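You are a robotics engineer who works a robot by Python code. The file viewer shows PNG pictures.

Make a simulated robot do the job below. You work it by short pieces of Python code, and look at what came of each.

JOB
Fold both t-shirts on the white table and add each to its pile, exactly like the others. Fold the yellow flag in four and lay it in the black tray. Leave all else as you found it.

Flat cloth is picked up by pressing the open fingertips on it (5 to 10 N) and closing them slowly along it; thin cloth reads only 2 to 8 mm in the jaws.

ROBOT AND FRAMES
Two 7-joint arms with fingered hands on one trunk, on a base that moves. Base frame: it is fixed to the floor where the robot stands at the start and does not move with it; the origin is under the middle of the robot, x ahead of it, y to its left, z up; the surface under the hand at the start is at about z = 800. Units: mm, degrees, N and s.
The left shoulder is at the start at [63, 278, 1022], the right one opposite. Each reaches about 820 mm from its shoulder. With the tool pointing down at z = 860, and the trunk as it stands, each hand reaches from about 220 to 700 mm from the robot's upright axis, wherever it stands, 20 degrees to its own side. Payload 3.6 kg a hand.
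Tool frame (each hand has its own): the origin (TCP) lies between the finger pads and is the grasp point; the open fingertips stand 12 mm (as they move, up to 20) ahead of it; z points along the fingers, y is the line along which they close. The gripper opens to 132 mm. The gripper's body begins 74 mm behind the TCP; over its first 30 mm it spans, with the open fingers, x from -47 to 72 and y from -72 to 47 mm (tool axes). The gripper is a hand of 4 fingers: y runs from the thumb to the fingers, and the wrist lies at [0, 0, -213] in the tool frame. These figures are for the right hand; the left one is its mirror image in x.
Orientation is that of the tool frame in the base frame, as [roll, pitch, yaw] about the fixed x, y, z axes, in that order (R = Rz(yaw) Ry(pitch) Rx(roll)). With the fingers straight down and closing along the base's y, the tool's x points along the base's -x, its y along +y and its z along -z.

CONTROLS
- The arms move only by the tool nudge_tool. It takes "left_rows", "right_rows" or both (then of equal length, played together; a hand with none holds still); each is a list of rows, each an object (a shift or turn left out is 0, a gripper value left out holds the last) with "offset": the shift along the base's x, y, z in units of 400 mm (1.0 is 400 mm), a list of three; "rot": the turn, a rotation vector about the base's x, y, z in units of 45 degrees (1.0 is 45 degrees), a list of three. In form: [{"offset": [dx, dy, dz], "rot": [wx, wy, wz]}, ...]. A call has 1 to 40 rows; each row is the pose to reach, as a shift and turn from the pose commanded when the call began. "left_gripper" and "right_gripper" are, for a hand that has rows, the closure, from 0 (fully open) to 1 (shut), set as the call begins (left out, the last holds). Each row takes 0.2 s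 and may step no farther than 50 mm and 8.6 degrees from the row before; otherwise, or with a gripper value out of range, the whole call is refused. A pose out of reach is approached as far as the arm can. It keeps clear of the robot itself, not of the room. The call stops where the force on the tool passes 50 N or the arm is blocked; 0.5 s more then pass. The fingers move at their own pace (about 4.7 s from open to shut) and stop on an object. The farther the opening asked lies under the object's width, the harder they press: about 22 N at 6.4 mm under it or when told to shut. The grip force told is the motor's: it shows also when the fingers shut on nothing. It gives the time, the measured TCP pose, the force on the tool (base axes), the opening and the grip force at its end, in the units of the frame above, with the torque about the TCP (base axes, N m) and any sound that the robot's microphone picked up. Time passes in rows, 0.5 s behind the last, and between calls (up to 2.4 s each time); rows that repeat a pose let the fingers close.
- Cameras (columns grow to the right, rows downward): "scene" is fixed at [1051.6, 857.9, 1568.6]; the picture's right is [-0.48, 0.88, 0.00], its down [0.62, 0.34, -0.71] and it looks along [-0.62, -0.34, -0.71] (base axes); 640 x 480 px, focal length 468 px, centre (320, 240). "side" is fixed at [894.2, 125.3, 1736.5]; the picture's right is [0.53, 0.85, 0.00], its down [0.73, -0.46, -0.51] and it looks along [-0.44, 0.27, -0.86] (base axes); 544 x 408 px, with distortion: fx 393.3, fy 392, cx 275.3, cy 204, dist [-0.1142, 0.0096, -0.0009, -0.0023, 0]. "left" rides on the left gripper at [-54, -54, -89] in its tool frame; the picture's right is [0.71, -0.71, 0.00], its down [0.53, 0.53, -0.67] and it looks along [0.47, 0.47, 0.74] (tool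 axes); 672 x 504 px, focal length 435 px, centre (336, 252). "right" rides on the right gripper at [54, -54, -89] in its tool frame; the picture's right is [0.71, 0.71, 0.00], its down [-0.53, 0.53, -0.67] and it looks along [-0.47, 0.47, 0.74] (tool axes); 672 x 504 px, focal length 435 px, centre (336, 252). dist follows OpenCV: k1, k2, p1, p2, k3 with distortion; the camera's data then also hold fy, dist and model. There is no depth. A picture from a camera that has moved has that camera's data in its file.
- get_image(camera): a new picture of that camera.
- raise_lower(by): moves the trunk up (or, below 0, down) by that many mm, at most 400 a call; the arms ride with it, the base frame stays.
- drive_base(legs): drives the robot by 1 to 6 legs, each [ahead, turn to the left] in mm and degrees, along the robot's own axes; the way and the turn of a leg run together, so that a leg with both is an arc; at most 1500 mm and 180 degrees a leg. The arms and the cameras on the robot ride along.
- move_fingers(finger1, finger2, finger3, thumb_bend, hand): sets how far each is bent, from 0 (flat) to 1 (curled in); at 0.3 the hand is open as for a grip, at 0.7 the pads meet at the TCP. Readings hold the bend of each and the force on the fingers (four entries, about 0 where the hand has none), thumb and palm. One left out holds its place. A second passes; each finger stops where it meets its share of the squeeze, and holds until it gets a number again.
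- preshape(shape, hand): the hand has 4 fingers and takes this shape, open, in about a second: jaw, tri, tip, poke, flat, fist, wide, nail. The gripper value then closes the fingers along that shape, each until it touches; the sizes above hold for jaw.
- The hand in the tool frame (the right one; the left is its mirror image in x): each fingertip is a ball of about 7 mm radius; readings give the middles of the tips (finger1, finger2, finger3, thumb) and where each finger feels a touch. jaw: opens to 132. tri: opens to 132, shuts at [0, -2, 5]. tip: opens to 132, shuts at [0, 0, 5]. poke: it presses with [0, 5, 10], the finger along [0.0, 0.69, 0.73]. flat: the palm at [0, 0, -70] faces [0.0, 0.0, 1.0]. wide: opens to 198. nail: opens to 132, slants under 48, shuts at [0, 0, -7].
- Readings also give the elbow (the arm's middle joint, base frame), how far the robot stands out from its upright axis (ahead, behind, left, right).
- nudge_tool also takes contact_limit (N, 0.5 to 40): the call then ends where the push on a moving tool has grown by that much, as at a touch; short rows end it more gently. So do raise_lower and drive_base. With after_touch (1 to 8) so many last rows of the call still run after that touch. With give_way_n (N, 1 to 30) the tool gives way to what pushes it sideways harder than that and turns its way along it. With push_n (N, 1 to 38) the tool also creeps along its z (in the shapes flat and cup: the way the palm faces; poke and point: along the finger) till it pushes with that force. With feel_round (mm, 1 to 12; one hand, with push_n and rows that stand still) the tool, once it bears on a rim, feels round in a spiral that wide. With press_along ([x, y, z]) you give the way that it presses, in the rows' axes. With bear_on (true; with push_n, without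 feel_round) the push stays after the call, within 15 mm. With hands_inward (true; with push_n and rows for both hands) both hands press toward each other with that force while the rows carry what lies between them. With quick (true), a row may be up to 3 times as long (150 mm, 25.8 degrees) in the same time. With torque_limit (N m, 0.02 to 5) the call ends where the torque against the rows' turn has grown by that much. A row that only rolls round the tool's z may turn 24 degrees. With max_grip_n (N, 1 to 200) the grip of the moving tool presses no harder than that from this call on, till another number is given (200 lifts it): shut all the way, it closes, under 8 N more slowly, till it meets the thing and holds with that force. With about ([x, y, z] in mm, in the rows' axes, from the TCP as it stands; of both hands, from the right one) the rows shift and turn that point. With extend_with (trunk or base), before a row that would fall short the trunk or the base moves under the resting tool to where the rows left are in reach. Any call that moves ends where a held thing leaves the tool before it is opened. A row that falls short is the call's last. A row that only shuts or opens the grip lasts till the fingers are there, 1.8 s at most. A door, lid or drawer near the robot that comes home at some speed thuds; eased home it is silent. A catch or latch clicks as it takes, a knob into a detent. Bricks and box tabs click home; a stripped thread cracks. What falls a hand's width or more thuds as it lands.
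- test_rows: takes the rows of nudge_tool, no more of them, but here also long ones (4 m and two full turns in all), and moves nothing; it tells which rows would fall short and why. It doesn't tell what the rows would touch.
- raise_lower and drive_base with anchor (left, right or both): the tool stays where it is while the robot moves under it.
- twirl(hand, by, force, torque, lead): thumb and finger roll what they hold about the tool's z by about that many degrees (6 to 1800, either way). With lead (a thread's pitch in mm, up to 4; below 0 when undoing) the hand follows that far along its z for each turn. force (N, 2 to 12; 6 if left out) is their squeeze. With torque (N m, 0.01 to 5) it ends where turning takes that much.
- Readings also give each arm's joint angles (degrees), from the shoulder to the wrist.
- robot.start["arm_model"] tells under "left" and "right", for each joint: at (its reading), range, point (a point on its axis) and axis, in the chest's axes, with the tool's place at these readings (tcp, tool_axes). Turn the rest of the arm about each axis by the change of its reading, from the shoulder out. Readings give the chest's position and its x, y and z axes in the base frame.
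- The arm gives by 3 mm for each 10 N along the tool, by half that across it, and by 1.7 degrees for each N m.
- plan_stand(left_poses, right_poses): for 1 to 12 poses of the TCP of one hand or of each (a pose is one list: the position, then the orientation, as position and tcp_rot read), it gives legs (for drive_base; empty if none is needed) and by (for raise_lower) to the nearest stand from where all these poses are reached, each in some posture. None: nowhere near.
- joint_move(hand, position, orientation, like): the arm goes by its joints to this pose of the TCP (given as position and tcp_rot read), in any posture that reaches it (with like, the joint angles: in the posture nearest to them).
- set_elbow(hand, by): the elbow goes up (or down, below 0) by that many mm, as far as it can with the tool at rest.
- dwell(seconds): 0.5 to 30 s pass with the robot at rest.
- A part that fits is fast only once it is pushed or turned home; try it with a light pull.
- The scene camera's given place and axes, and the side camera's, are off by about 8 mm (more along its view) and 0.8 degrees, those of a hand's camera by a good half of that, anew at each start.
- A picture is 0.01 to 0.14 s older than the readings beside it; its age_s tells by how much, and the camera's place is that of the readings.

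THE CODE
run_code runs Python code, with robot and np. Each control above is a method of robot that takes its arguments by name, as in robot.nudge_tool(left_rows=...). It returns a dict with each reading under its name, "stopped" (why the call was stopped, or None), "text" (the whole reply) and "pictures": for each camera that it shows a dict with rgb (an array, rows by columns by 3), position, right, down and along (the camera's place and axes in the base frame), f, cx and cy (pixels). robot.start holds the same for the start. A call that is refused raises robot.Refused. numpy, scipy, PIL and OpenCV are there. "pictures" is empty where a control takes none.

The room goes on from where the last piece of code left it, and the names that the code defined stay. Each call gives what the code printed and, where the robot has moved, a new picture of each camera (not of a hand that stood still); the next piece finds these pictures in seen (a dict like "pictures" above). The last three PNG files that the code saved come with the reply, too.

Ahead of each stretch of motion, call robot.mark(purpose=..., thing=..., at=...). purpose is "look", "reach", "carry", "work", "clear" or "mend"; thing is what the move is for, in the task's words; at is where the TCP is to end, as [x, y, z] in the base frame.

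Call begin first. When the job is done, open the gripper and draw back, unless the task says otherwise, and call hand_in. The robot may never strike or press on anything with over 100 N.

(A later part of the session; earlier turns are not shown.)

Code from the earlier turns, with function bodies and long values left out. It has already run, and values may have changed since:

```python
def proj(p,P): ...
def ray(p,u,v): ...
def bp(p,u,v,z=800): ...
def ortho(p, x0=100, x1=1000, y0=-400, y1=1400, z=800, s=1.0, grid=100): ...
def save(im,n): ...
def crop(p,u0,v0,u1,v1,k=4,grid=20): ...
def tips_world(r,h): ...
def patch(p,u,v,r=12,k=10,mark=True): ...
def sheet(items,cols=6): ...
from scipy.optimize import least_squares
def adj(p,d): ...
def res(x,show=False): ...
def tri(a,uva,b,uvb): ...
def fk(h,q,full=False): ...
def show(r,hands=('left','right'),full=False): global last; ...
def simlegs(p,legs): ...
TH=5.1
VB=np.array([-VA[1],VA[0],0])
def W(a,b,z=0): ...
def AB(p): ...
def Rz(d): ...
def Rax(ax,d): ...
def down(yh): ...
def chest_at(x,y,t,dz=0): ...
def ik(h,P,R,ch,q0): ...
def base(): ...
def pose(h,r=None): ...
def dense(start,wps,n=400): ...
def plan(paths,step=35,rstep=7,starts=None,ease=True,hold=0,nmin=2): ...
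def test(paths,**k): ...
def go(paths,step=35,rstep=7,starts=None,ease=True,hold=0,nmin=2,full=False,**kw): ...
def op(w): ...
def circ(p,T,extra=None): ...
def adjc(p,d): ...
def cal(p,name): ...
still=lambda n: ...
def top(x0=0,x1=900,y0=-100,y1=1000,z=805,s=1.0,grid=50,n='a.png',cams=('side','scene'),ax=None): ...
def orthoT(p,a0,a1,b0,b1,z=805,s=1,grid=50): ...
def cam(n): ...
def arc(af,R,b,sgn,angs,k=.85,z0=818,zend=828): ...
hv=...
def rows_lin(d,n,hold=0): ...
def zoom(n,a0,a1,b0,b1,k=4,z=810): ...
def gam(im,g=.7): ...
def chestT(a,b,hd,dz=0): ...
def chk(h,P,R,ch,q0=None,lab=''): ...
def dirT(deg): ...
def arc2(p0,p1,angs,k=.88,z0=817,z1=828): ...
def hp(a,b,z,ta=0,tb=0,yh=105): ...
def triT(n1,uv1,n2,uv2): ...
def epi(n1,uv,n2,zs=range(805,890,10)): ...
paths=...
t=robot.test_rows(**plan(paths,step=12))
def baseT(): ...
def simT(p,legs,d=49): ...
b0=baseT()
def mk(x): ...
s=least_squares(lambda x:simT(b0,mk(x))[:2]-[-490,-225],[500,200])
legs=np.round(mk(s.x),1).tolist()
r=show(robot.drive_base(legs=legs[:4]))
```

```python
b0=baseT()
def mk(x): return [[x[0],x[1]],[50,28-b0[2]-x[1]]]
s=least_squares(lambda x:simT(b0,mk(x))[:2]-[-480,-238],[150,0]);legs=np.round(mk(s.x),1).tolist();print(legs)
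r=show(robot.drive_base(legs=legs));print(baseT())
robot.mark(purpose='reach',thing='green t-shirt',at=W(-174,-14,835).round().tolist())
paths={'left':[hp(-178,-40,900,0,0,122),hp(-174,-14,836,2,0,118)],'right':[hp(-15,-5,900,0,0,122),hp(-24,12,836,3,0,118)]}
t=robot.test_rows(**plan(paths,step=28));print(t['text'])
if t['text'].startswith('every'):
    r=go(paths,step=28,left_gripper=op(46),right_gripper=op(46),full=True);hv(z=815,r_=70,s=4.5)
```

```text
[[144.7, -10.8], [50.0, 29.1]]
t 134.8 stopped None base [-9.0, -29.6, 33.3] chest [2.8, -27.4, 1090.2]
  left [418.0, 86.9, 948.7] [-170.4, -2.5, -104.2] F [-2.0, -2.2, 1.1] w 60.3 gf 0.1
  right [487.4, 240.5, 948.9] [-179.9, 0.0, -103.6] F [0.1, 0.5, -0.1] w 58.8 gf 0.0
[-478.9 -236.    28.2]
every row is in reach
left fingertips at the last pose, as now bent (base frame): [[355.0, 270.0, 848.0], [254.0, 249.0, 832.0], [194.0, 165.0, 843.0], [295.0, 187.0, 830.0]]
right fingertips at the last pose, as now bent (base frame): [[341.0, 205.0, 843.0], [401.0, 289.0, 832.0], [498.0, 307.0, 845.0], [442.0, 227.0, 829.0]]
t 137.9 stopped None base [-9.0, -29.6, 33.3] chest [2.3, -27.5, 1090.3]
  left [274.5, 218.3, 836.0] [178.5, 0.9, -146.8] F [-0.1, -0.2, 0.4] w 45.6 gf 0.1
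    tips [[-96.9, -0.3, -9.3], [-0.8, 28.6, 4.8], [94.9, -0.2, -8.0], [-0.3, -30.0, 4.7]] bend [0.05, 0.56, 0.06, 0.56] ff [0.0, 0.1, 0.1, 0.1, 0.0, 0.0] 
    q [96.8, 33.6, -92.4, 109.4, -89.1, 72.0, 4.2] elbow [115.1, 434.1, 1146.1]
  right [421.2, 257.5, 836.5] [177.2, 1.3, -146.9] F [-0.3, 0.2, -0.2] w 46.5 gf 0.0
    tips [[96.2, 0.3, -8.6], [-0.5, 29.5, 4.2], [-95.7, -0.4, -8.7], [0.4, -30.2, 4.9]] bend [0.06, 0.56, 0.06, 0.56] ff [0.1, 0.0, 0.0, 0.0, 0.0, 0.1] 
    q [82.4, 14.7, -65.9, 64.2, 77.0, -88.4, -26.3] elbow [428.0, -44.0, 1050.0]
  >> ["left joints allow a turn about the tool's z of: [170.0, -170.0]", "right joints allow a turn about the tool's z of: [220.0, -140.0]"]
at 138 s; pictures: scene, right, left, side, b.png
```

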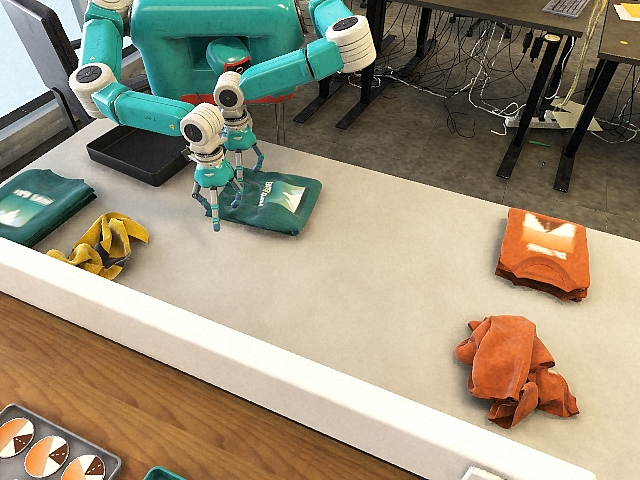

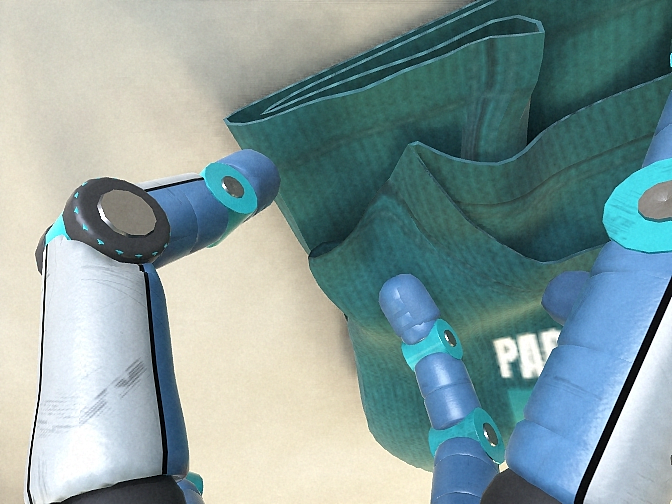

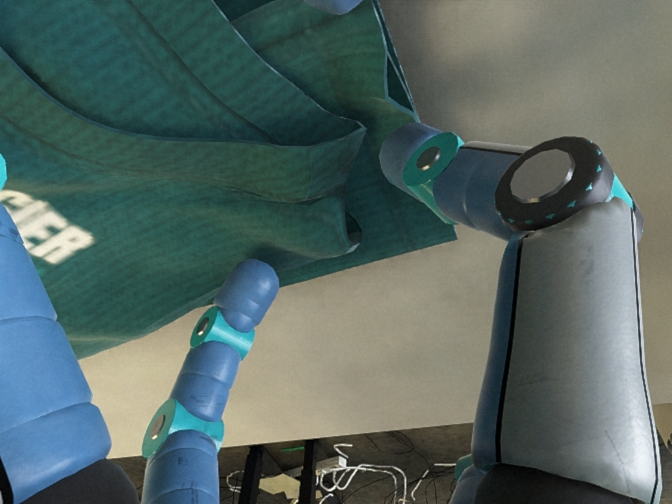

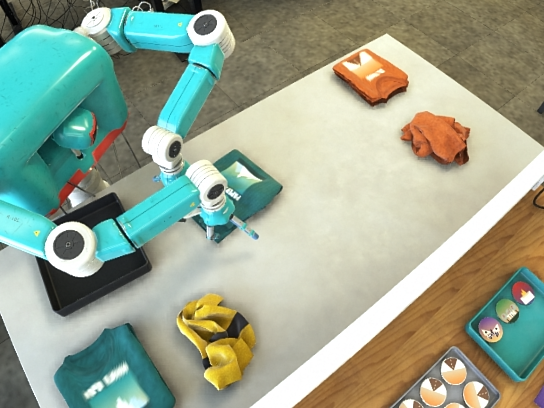

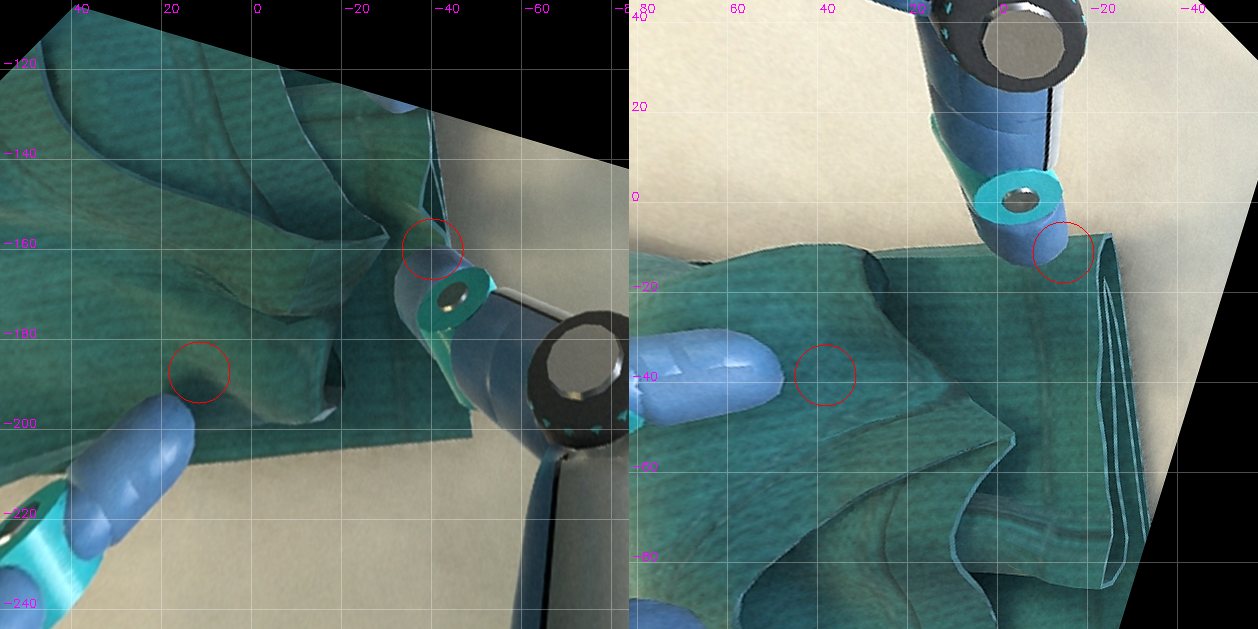

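```python
r=go({'left':[hp(-174,-14,824,2,0,118)],'right':[hp(-25,14,824,3,0,118)]},step=8)
r=show(robot.nudge_tool(left_rows=still(6),right_rows=still(6),push_n=9),full=True)
robot.mark(purpose='carry',thing='green t-shirt',at=W(-180,0,818).round().tolist())
d=12*dirT(118)
r=show(robot.nudge_tool(left_rows=rows_lin(d,8,2),right_rows=rows_lin(d,8,2),left_gripper=1,right_gripper=1),full=True)
for h in('left','right'): print(h,AB(pose(h)[0]))
```

```text
t 138.9 stopped None base [-9.0, -29.6, 33.3] chest [2.3, -27.6, 1090.4]
  left [274.9, 218.7, 824.0] [178.0, 1.0, -146.7] F [0.1, 0.0, 0.5] w 45.6 gf 0.1
  right [420.8, 259.3, 824.5] [177.2, 1.3, -146.9] F [-0.4, 0.2, 0.2] w 46.5 gf 0.1
  >> ["left joints allow a turn about the tool's z of: [170.0, -170.0]", "right joints allow a turn about the tool's z of: [220.0, -140.0]"]
t 140.6 stopped None base [-9.0, -29.6, 33.3] chest [1.3, -28.2, 1090.4]
  left [275.2, 218.0, 819.0] [178.1, 1.2, -146.8] F [-0.6, -0.4, 9.8] w 47.7 gf 6.8
    tips [[-96.9, -0.3, -9.3], [0.3, 29.2, 5.2], [94.9, -0.2, -8.0], [0.6, -28.8, 5.2]] bend [0.05, 0.56, 0.06, 0.56] ff [0.0, 0.0, 0.0, 0.0, 0.1, 0.0] 
    q [95.3, 32.2, -93.7, 108.2, -91.1, 71.2, 4.4] elbow [119.1, 430.9, 1135.1]
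  right [420.2, 261.0, 818.5] [177.0, 1.6, -146.8] F [-0.3, 0.7, 8.7] w 45.6 gf 0.0
    tips [[96.2, 0.3, -8.6], [0.6, 28.8, 5.5], [-95.7, -0.4, -8.7], [0.4, -30.2, 4.9]] bend [0.06, 0.57, 0.06, 0.56] ff [0.1, 0.0, 0.0, 0.1, 0.1, 0.0] 
    q [81.1, 13.3, -66.6, 62.1, 75.6, -86.5, -27.3] elbow [422.9, -41.0, 1039.9]
t 143.2 stopped None base [-9.0, -29.6, 33.3] chest [1.8, -27.9, 1090.2]
  left [268.8, 227.9, 817.7] [178.2, 1.1, -146.8] F [1.1, -1.4, 6.5] w 13.5 gf 21.9
    tips [[-75.1, -0.5, 4.0], [-0.1, 6.8, 1.2], [75.2, -0.3, 4.0], [-0.2, -8.5, 2.8]] bend [0.27, 0.72, 0.28, 0.67] ff [0.0, 0.0, 0.0, 0.1, 0.0, 0.1] 
    q [94.8, 34.3, -94.0, 109.9, -91.6, 70.9, 4.1] elbow [111.2, 438.9, 1136.0]
  right [414.2, 270.2, 815.8] [177.3, 1.4, -146.8] F [-1.0, 0.0, 3.7] w 15.3 gf 22.0
    tips [[91.9, -0.1, -5.3], [0.6, 19.7, 2.6], [-91.9, -0.6, -6.6], [0.6, 2.4, 2.2]] bend [0.1, 0.64, 0.1, 0.7] ff [0.0, 0.1, 0.0, 0.0, 0.0, 0.0] 
    q [81.8, 10.8, -66.7, 59.0, 75.4, -86.3, -27.8] elbow [414.0, -29.9, 1040.9]
left [-179.3   -4.2]
right [-30.7  25. ]
at 143 s; pictures: scene, right, left, side
```

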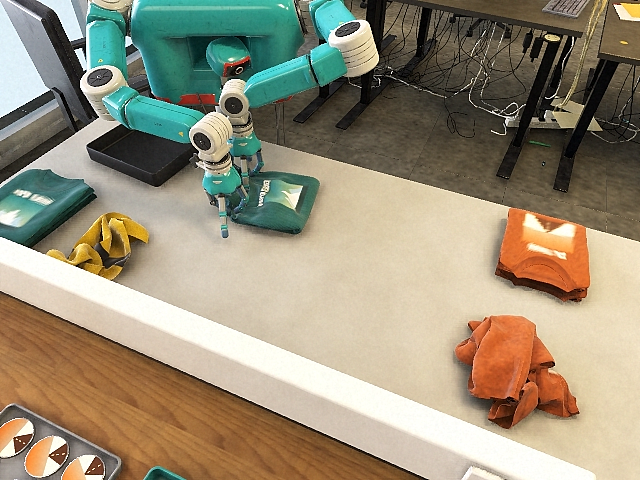

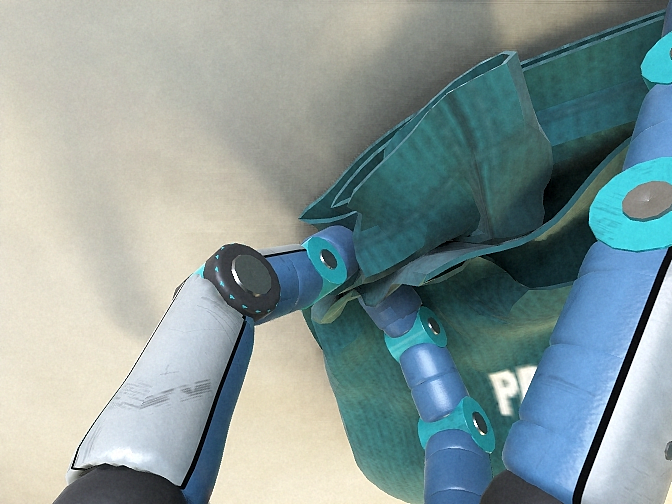

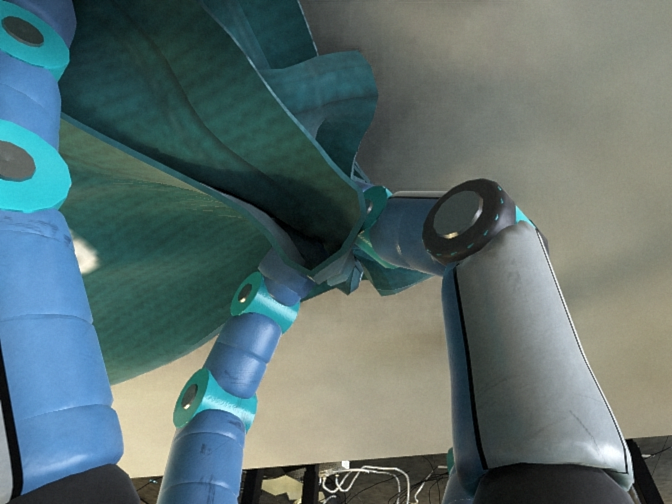

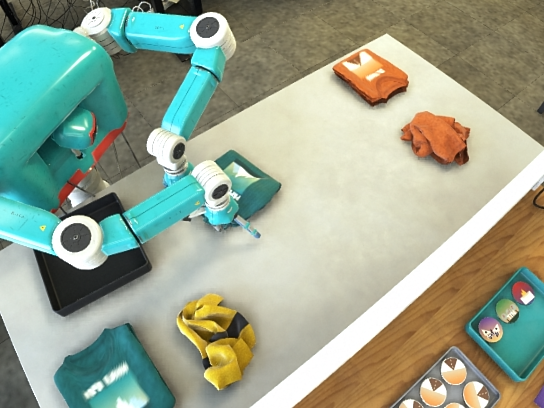

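```python
def carrier(C,z,phi,tilt=0,off=None,yaw=None):
    off=off or OFF;yaw=yaw or YAW
    u=dirT(phi);v=dirT(phi+90);c=W(C[0],C[1],z);Rt=Rax(v,-tilt)
    return {h:(c+Rt@(off[h][0]*u)+off[h][1]*v,Rt@down(TH+phi+yaw[h])) for h in('left','right')}
def cp(*ws): return {h:[w[h] for w in ws] for h in('left','right')}
OFF={'left':(-6,76),'right':(6,-76)};YAW={'left':21.5,'right':21.5}
robot.mark(purpose='carry',thing='green t-shirt',at=W(50,-333,860).round().tolist())
paths=cp(carrier((-106,14),845,96.5),carrier((-108,32),900,96.5))
r=go(paths,step=20,full=True)
save(gam(zoom('scene',-260,40,-100,260,6,z=840)),'a.png');save(gam(zoom('side',-260,40,-100,260,7,z=840)),'b.png')
```

```text
t 145.7 stopped None base [-9.0, -29.6, 33.3] chest [2.4, -27.6, 1090.4]
  left [262.8, 250.8, 898.0] [179.8, -0.1, -147.0] F [-0.1, -0.5, -0.3] w 13.2 gf 21.9
    tips [[-75.1, -0.5, 4.0], [-0.1, 6.8, 1.2], [75.2, -0.3, 4.0], [-0.2, -8.5, 2.8]] bend [0.28, 0.72, 0.28, 0.67] ff [0.0, 0.1, 0.0, 0.0, 0.1, 0.0] 
    q [100.0, 43.5, -87.3, 113.2, -81.3, 75.9, -2.2] elbow [77.0, 461.9, 1180.1]
  right [410.5, 291.1, 896.8] [-179.7, 0.3, -146.9] F [-0.5, 0.4, -0.6] w 15.0 gf 22.0
    tips [[74.7, 0.7, 4.2], [-0.5, 18.2, 1.1], [-79.9, -0.6, 2.7], [0.6, 2.4, 2.2]] bend [0.27, 0.65, 0.21, 0.7] ff [0.1, 0.1, 0.0, 0.0, 0.0, 0.0] 
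    q [92.0, 6.2, -62.6, 48.4, 79.2, -95.2, -31.1] elbow [390.0, 2.0, 1091.1]
  >> ["left joints allow a turn about the tool's z of: [170.0, -230.0]", "right joints allow a turn about the tool's z of: [200.0, -140.0]"]
at 146 s; pictures: scene, right, left, side, a.png, b.png
```

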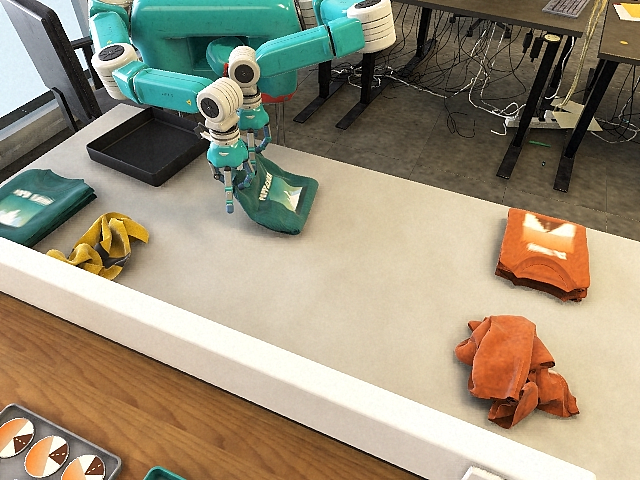

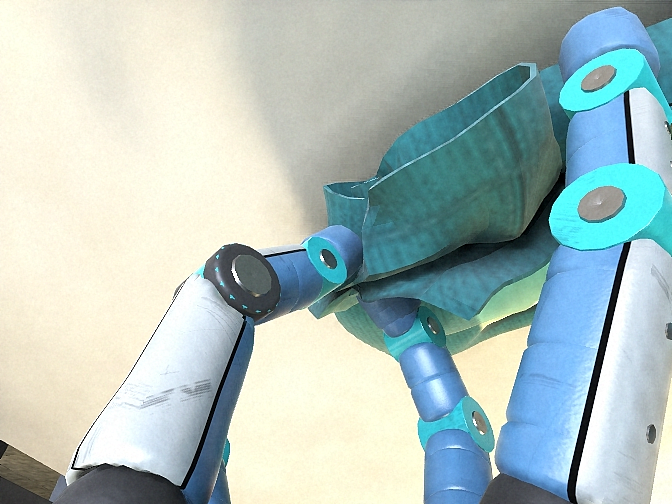

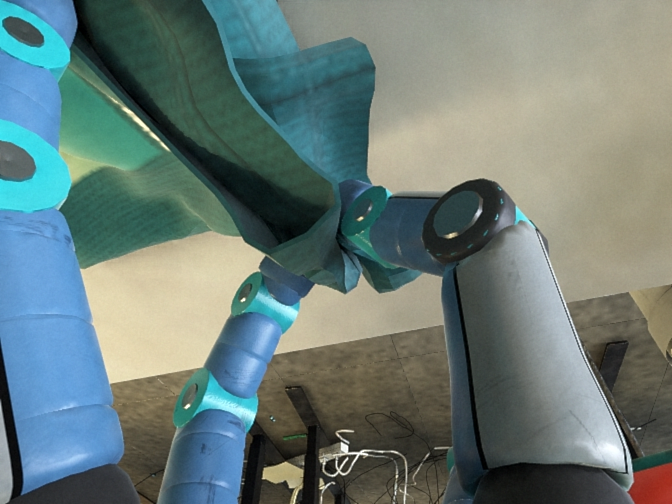

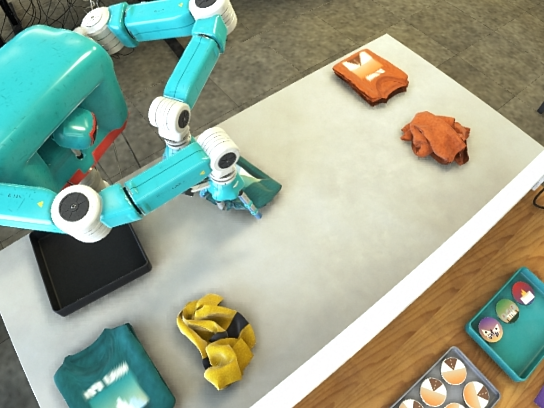

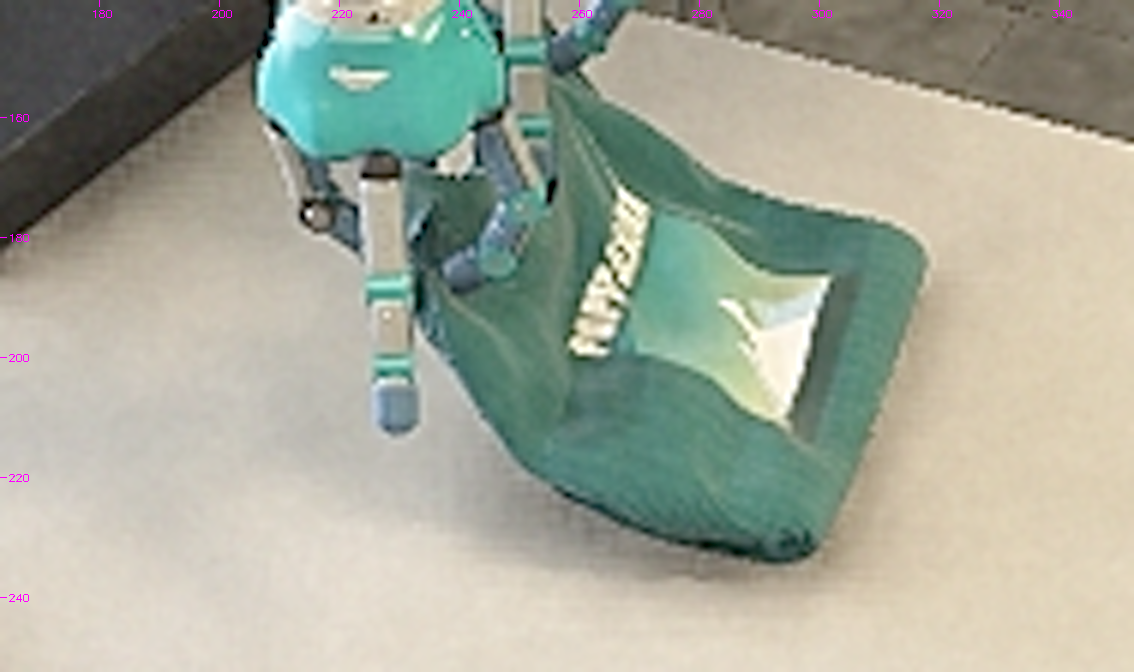

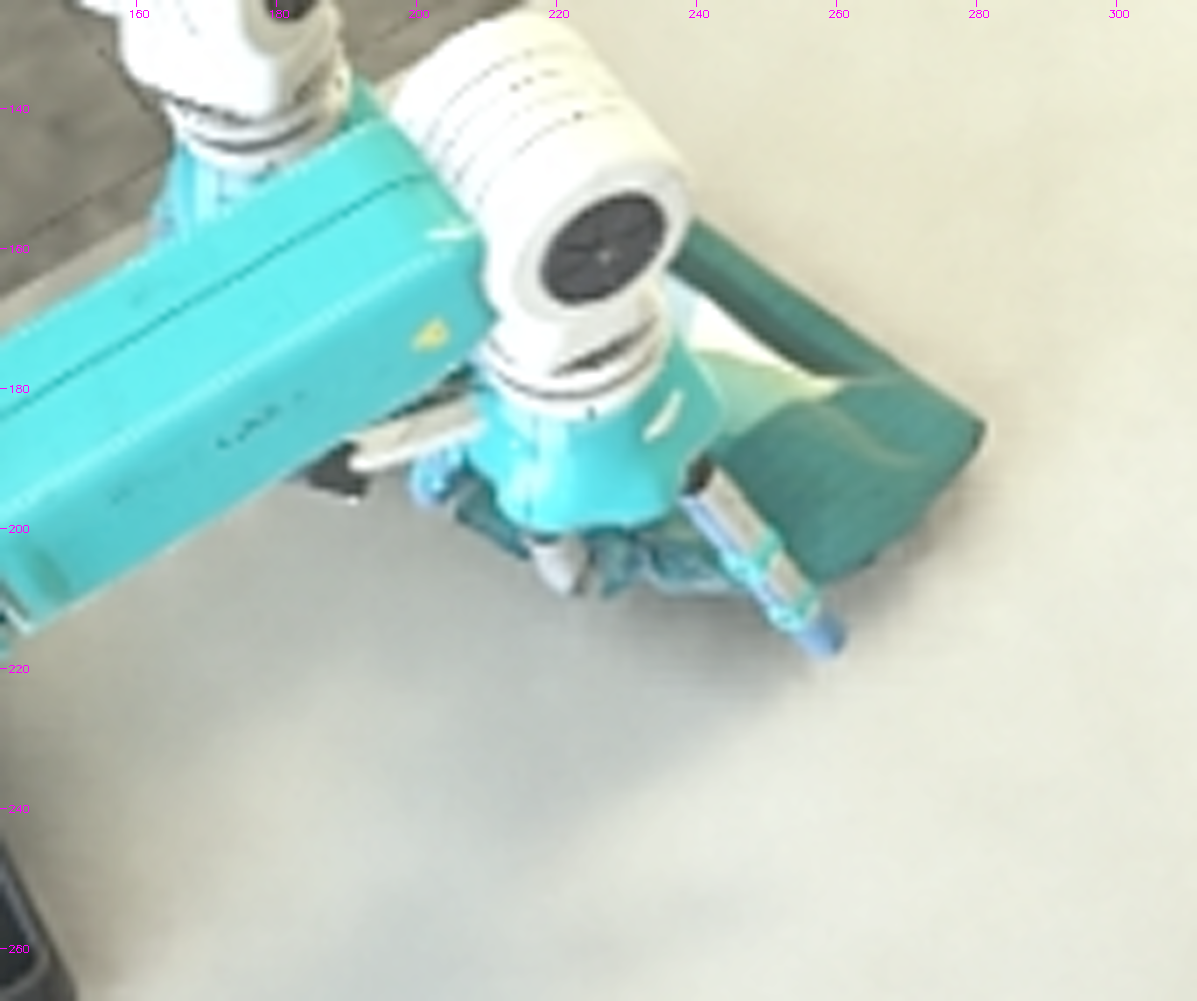

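```python
paths=cp(carrier((-110,45),980,94,3),carrier((-85,25),1070,75,15),carrier((-40,0),1090,48,32))
t=robot.test_rows(**plan(paths,step=28,rstep=5));print(t['text'])
if t['text'].startswith('every'):
    r=go(paths,step=28,rstep=5,full=True)
    r=show(robot.drive_base(legs=[[0,-42]]));print(baseT())
    for h in('left','right'): print(h,AB(pose(h)[0]))
```

```text
every row is in reach
left fingertips at the last pose, as now bent (base frame): [[414.0, 264.0, 1097.0], [345.0, 291.0, 1088.0], [275.0, 310.0, 1068.0], [342.0, 279.0, 1079.0]]
right fingertips at the last pose, as now bent (base frame): [[402.0, 228.0, 1076.0], [474.0, 219.0, 1101.0], [546.0, 180.0, 1106.0], [472.0, 206.0, 1092.0]]
t 149.2 stopped None base [-9.0, -29.6, 33.3] chest [2.2, -27.5, 1090.5]
  left [342.9, 285.8, 1086.1] [149.7, 11.2, 161.6] F [0.9, 3.0, 0.7] w 12.9 gf 21.8
    tips [[-75.1, -0.5, 4.0], [-0.1, 6.8, 1.2], [75.2, -0.3, 4.0], [-0.2, -8.5, 2.8]] bend [0.28, 0.72, 0.28, 0.67] ff [0.0, 0.1, 0.0, 0.0, 0.0, 0.0] 
    q [119.8, 40.5, -81.3, 103.0, -90.5, 94.0, -52.7] elbow [78.1, 406.9, 1279.0]
  right [470.8, 203.2, 1093.0] [149.7, 11.1, 161.5] F [-1.2, 0.3, -1.2] w 15.0 gf 21.9
    tips [[74.7, 0.7, 4.2], [-0.2, 17.9, 1.6], [-79.8, 0.2, 1.5], [0.4, 2.1, 2.4]] bend [0.27, 0.65, 0.21, 0.7] ff [0.0, 0.0, 0.0, 0.0, 0.0, 0.1] 
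    q [93.0, 39.0, -49.1, 97.1, 72.2, -95.8, 32.1] elbow [481.9, -138.9, 1155.1]
  >> ["left joints allow a turn about the tool's z of: [110.0, -220.0]", "right joints allow a turn about the tool's z of: [150.0, -200.0]"]
t 152.2 stopped None base [-6.8, 4.2, -8.3] chest [5.0, 1.2, 1090.2]
  left [467.9, 7.2, 1086.4] [149.9, 11.2, 119.6] F [2.9, 1.6, 0.7] w 12.9 gf 22.1
  right [508.2, -139.0, 1093.1] [149.8, 11.1, 119.9] F [-0.5, 0.9, -1.1] w 14.7 gf 21.8
[-473.7 -202.5  -13.4]
left [  -0.6 -241.7]
right [  26.6 -390.9]
at 152 s; pictures: scene, right, left, side
```

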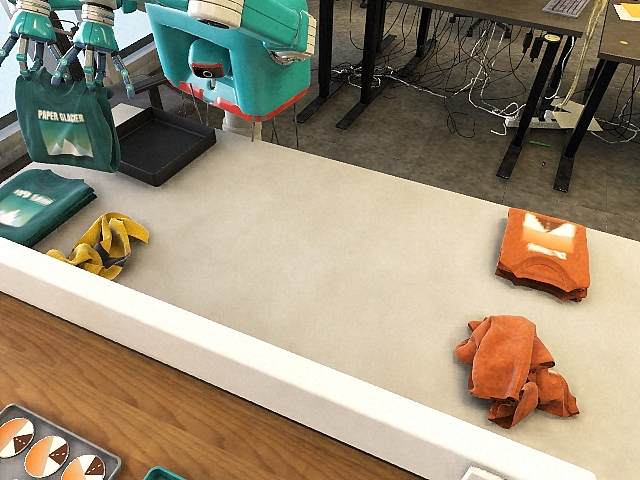

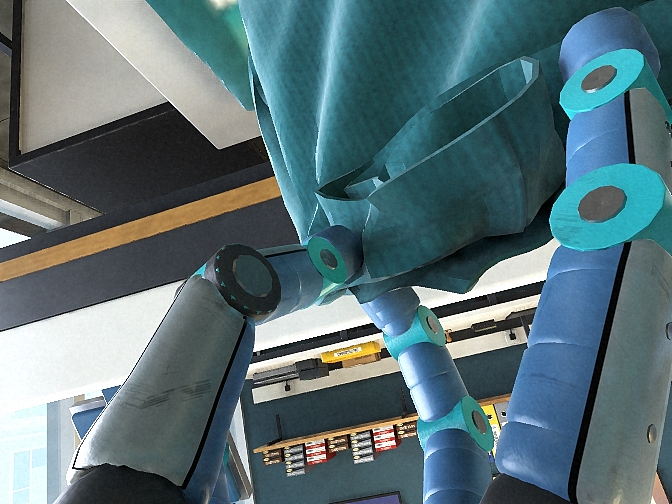

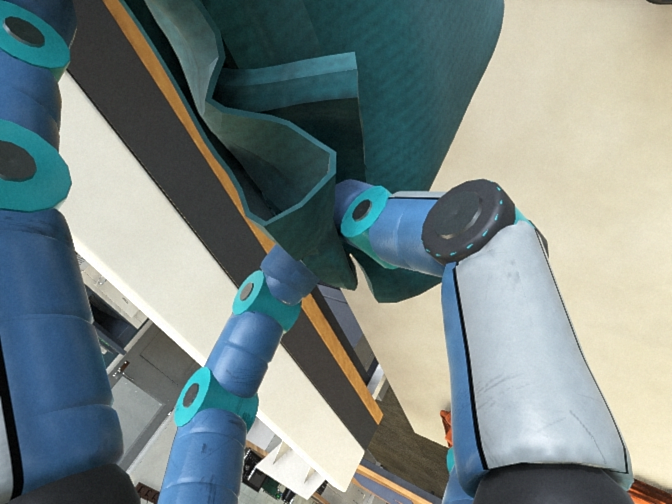

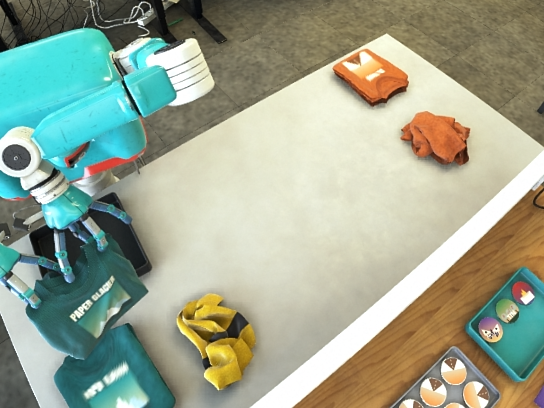

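```python
print(triT('scene',(32,161),'side',(85,358)),triT('scene',(116,171),'side',(148,292)))
for pt in[(511,-102),(524,-205),(525,-48),(730,-30),(550,-247),(630,-237)]:print(AB(pt))
PB=-403
lay=[carrier((130,-385),1085,3,45),carrier((222,PB),1050,1,52),carrier((218,PB),1022,1,50),carrier((175,PB),985,1,38),carrier((125,PB),935,1,22),carrier((88,PB),885,1,8),carrier((76,PB),862,1,3)]
t=robot.test_rows(**plan(cp(*lay),step=25,rstep=5));print(t['text'])
```

```text
(array([ 102.3, -399.2,  921.5]), np.float64(4.1)) (array([  40.5, -223.6,  901.1]), np.float64(9.7))
[  32.6 -354.3]
[  36.4 -458.1]
[  51.4 -301.8]
[ 257.2 -302.1]
[  58.6 -502.2]
[ 139.2 -499.3]
every row is in reach
left fingertips at the last pose, as now bent (base frame): [[579.0, -138.0, 859.0], [549.0, -69.0, 861.0], [509.0, -5.0, 856.0], [536.0, -76.0, 857.0]]
right fingertips at the last pose, as now bent (base frame): [[538.0, -155.0, 857.0], [588.0, -213.0, 862.0], [610.0, -294.0, 862.0], [574.0, -220.0, 860.0]]
at 155 s; pictures: scene, side
```

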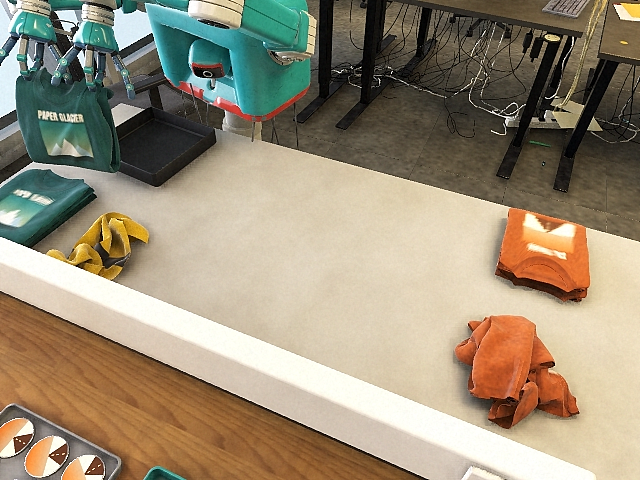

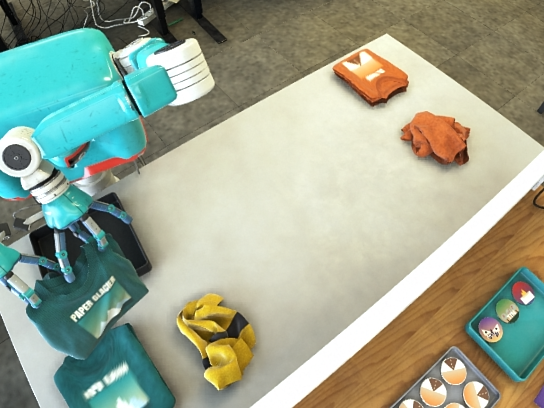

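```python
paths=cp(carrier((120,-375),1078,-1,42),carrier((205,PB+6),1036,-6,45))
t=robot.test_rows(**plan(paths,step=22,rstep=4));print(t['text'])
if t['text'].startswith('every'):
    r=go(paths,step=22,rstep=4,full=True)
    save(np.hstack([gam(crop(cam('scene'),0,80,140,280,4)),gam(crop(cam('side'),0,208,200,408,4))]),'a.png')
```

```text
every row is in reach
left fingertips at the last pose, as now bent (base frame): [[704.0, -123.0, 1048.0], [687.0, -51.0, 1035.0], [667.0, 17.0, 1009.0], [680.0, -57.0, 1023.0]]
right fingertips at the last pose, as now bent (base frame): [[674.0, -135.0, 1018.0], [702.0, -199.0, 1052.0], [710.0, -282.0, 1060.0], [693.0, -204.0, 1040.0]]
t 158.4 stopped None base [-6.8, 4.2, -8.3] chest [5.2, 1.2, 1090.2]
  left [683.4, -53.2, 1031.2] [137.0, 14.9, 104.8] F [3.1, 2.2, 1.6] w 12.9 gf 21.7
    tips [[-75.1, -0.5, 4.0], [-0.1, 6.8, 1.2], [75.2, -0.3, 4.0], [-0.2, -8.5, 2.8]] bend [0.28, 0.72, 0.28, 0.67] ff [0.0, 0.0, 0.1, 0.1, 0.1, 0.1] 
    q [108.5, 22.3, -89.4, 57.5, -110.6, 68.0, -85.8] elbow [378.1, 194.0, 1194.1]
  right [689.3, -205.2, 1040.2] [137.0, 15.1, 104.5] F [-1.1, 1.0, -1.2] w 14.7 gf 21.9
    tips [[74.7, 0.7, 4.2], [0.1, 18.0, 0.7], [-83.0, 0.0, 0.4], [-0.1, 2.1, 3.4]] bend [0.27, 0.65, 0.19, 0.7] ff [0.0, 0.0, 0.0, 0.1, 0.1, 0.1] 
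    q [89.4, 29.6, -54.6, 62.0, 51.8, -71.4, 20.8] elbow [307.0, -360.9, 1118.0]
  >> ["left joints allow a turn about the tool's z of: [80.0, -280.0]", "right joints allow a turn about the tool's z of: [190.0, -200.0]"]
at 159 s; pictures: scene, right, left, side, a.png
```

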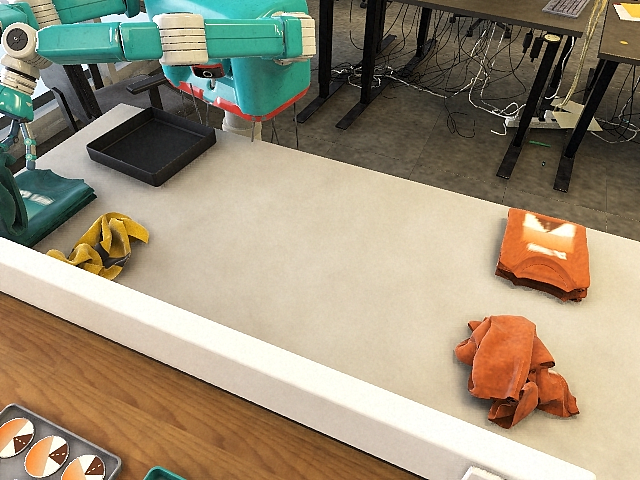

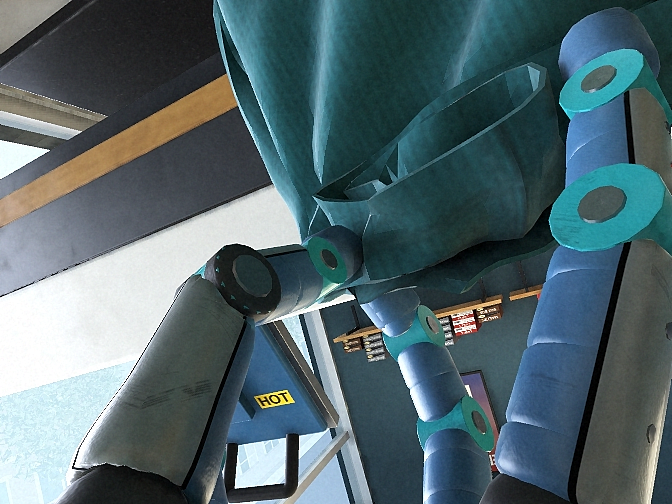

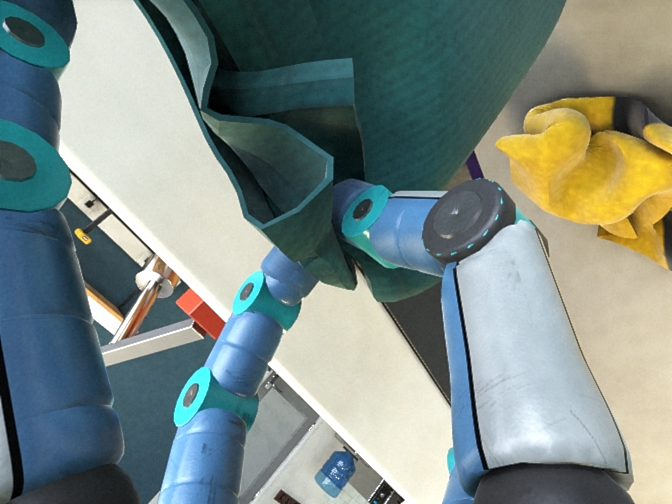

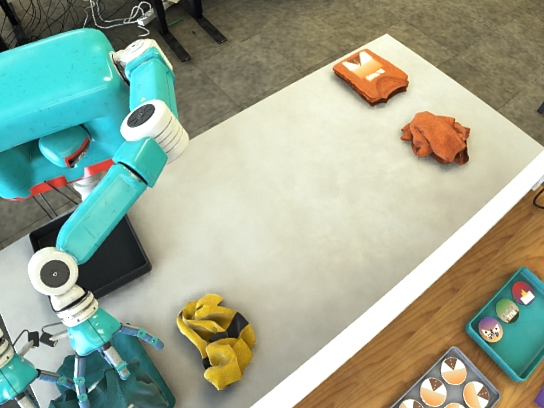

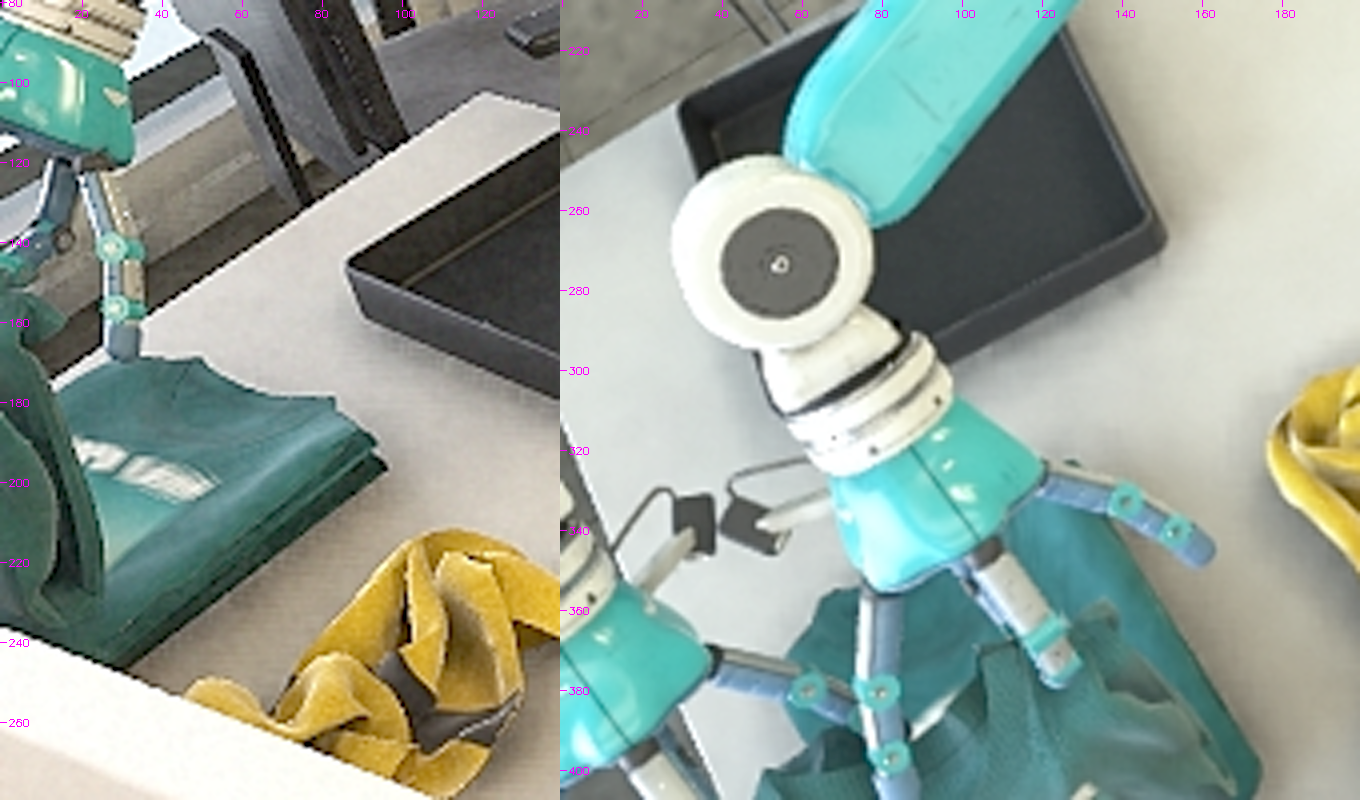

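```python
print(triT('scene',(14,236),'side',(168,404)),triT('scene',(24,228),'side',(160,385)))
for l in epi('scene',(14,236),'side',range(830,900,10)):print(l)
save(gam(crop(cam('side'),90,330,190,408,10)),'a.png')
```

```text
(array([ 262.9, -316.1,  855.7]), np.float64(1.7)) (array([ 229.5, -311.8,  859.1]), np.float64(18.3))
(830, [249.7, -347.7], [155.2, 408.9])
(840, [255.2, -335.4], [160.2, 407.4])
(850, [260.7, -323.2], [165.3, 405.8])
(860, [266.2, -310.9], [170.5, 404.1])
(870, [271.7, -298.6], [175.8, 402.4])
(880, [277.2, -286.4], [181.3, 400.7])
(890, [282.8, -274.1], [186.8, 398.9])
at 160 s; pictures: a.png
```

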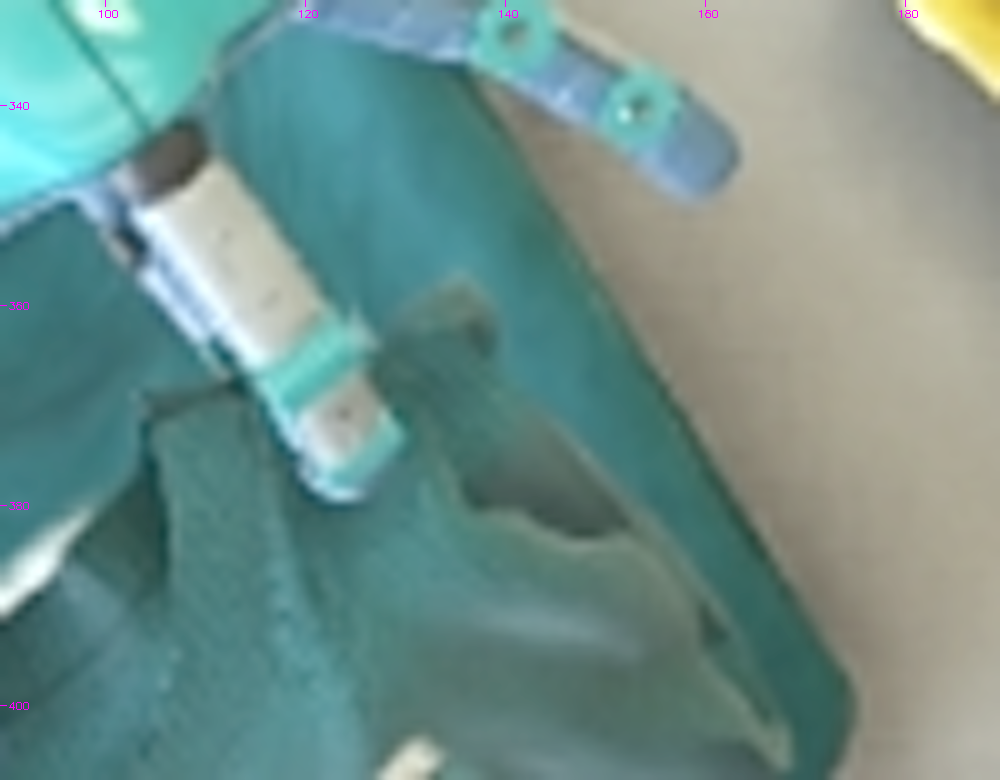

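```python
lay=[carrier((208,-390),1016,-6,44),carrier((185,-391),997,-4,38),carrier((150,-394),965,-2,28),carrier((112,-398),920,0,16),carrier((86,-400),880,1,7),carrier((78,-401),862,1,3)]
paths=cp(*lay)
t=robot.test_rows(**plan(paths,step=18,rstep=4));print(t['text'])
if t['text'].startswith('every'):
    robot.mark(purpose='carry',thing='green t-shirt',at=lay[-1]['left'][0].round().tolist())
    r=go(paths,step=18,rstep=4,full=True)
    save(np.hstack([gam(crop(cam('scene'),0,120,140,280,5)),gam(crop(cam('side'),20,248,200,408,5))]),'b.png');top(-20,320,-560,-250,z=850,s=2.2,ax='h')
```

```text
every row is in reach
left fingertips at the last pose, as now bent (base frame): [[580.0, -136.0, 860.0], [551.0, -67.0, 862.0], [511.0, -3.0, 857.0], [538.0, -74.0, 859.0]]
right fingertips at the last pose, as now bent (base frame): [[540.0, -153.0, 857.0], [590.0, -211.0, 862.0], [613.0, -293.0, 863.0], [576.0, -218.0, 860.0]]
t 163.1 stopped None base [-6.8, 4.2, -8.3] chest [4.7, 1.3, 1090.7]
  left [546.2, -69.9, 863.6] [177.2, 1.3, 117.5] F [4.5, 0.4, 2.2] w 12.9 gf 22.3
    tips [[-75.1, -0.5, 4.0], [-0.6, 3.7, 0.1], [75.2, -0.3, 4.0], [-0.5, -10.8, 4.0]] bend [0.28, 0.73, 0.28, 0.67] ff [0.0, 0.1, 0.0, 0.0, 0.1, 0.1] 
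    q [94.8, 14.7, -82.3, 52.7, -86.5, 81.7, -87.8] elbow [383.0, 175.0, 1110.0]
  right [573.7, -219.0, 863.2] [177.2, 1.2, 117.7] F [-0.2, 1.5, 1.6] w 13.5 gf 21.8
    tips [[74.7, 0.7, 4.2], [0.1, 15.8, 1.1], [-83.0, 0.0, 0.4], [-0.6, 1.0, 3.9]] bend [0.27, 0.66, 0.19, 0.7] ff [0.0, 0.0, 0.1, 0.1, 0.0, 0.1] 
    q [80.3, 25.2, -57.0, 53.8, 72.4, -92.4, 5.1] elbow [304.9, -353.0, 1060.2]
  >> ["left joints allow a turn about the tool's z of: [80.0, -260.0]", "right joints allow a turn about the tool's z of: [170.0, -170.0]"]
at 163 s; pictures: scene, right, left, side, b.png, a.png
```

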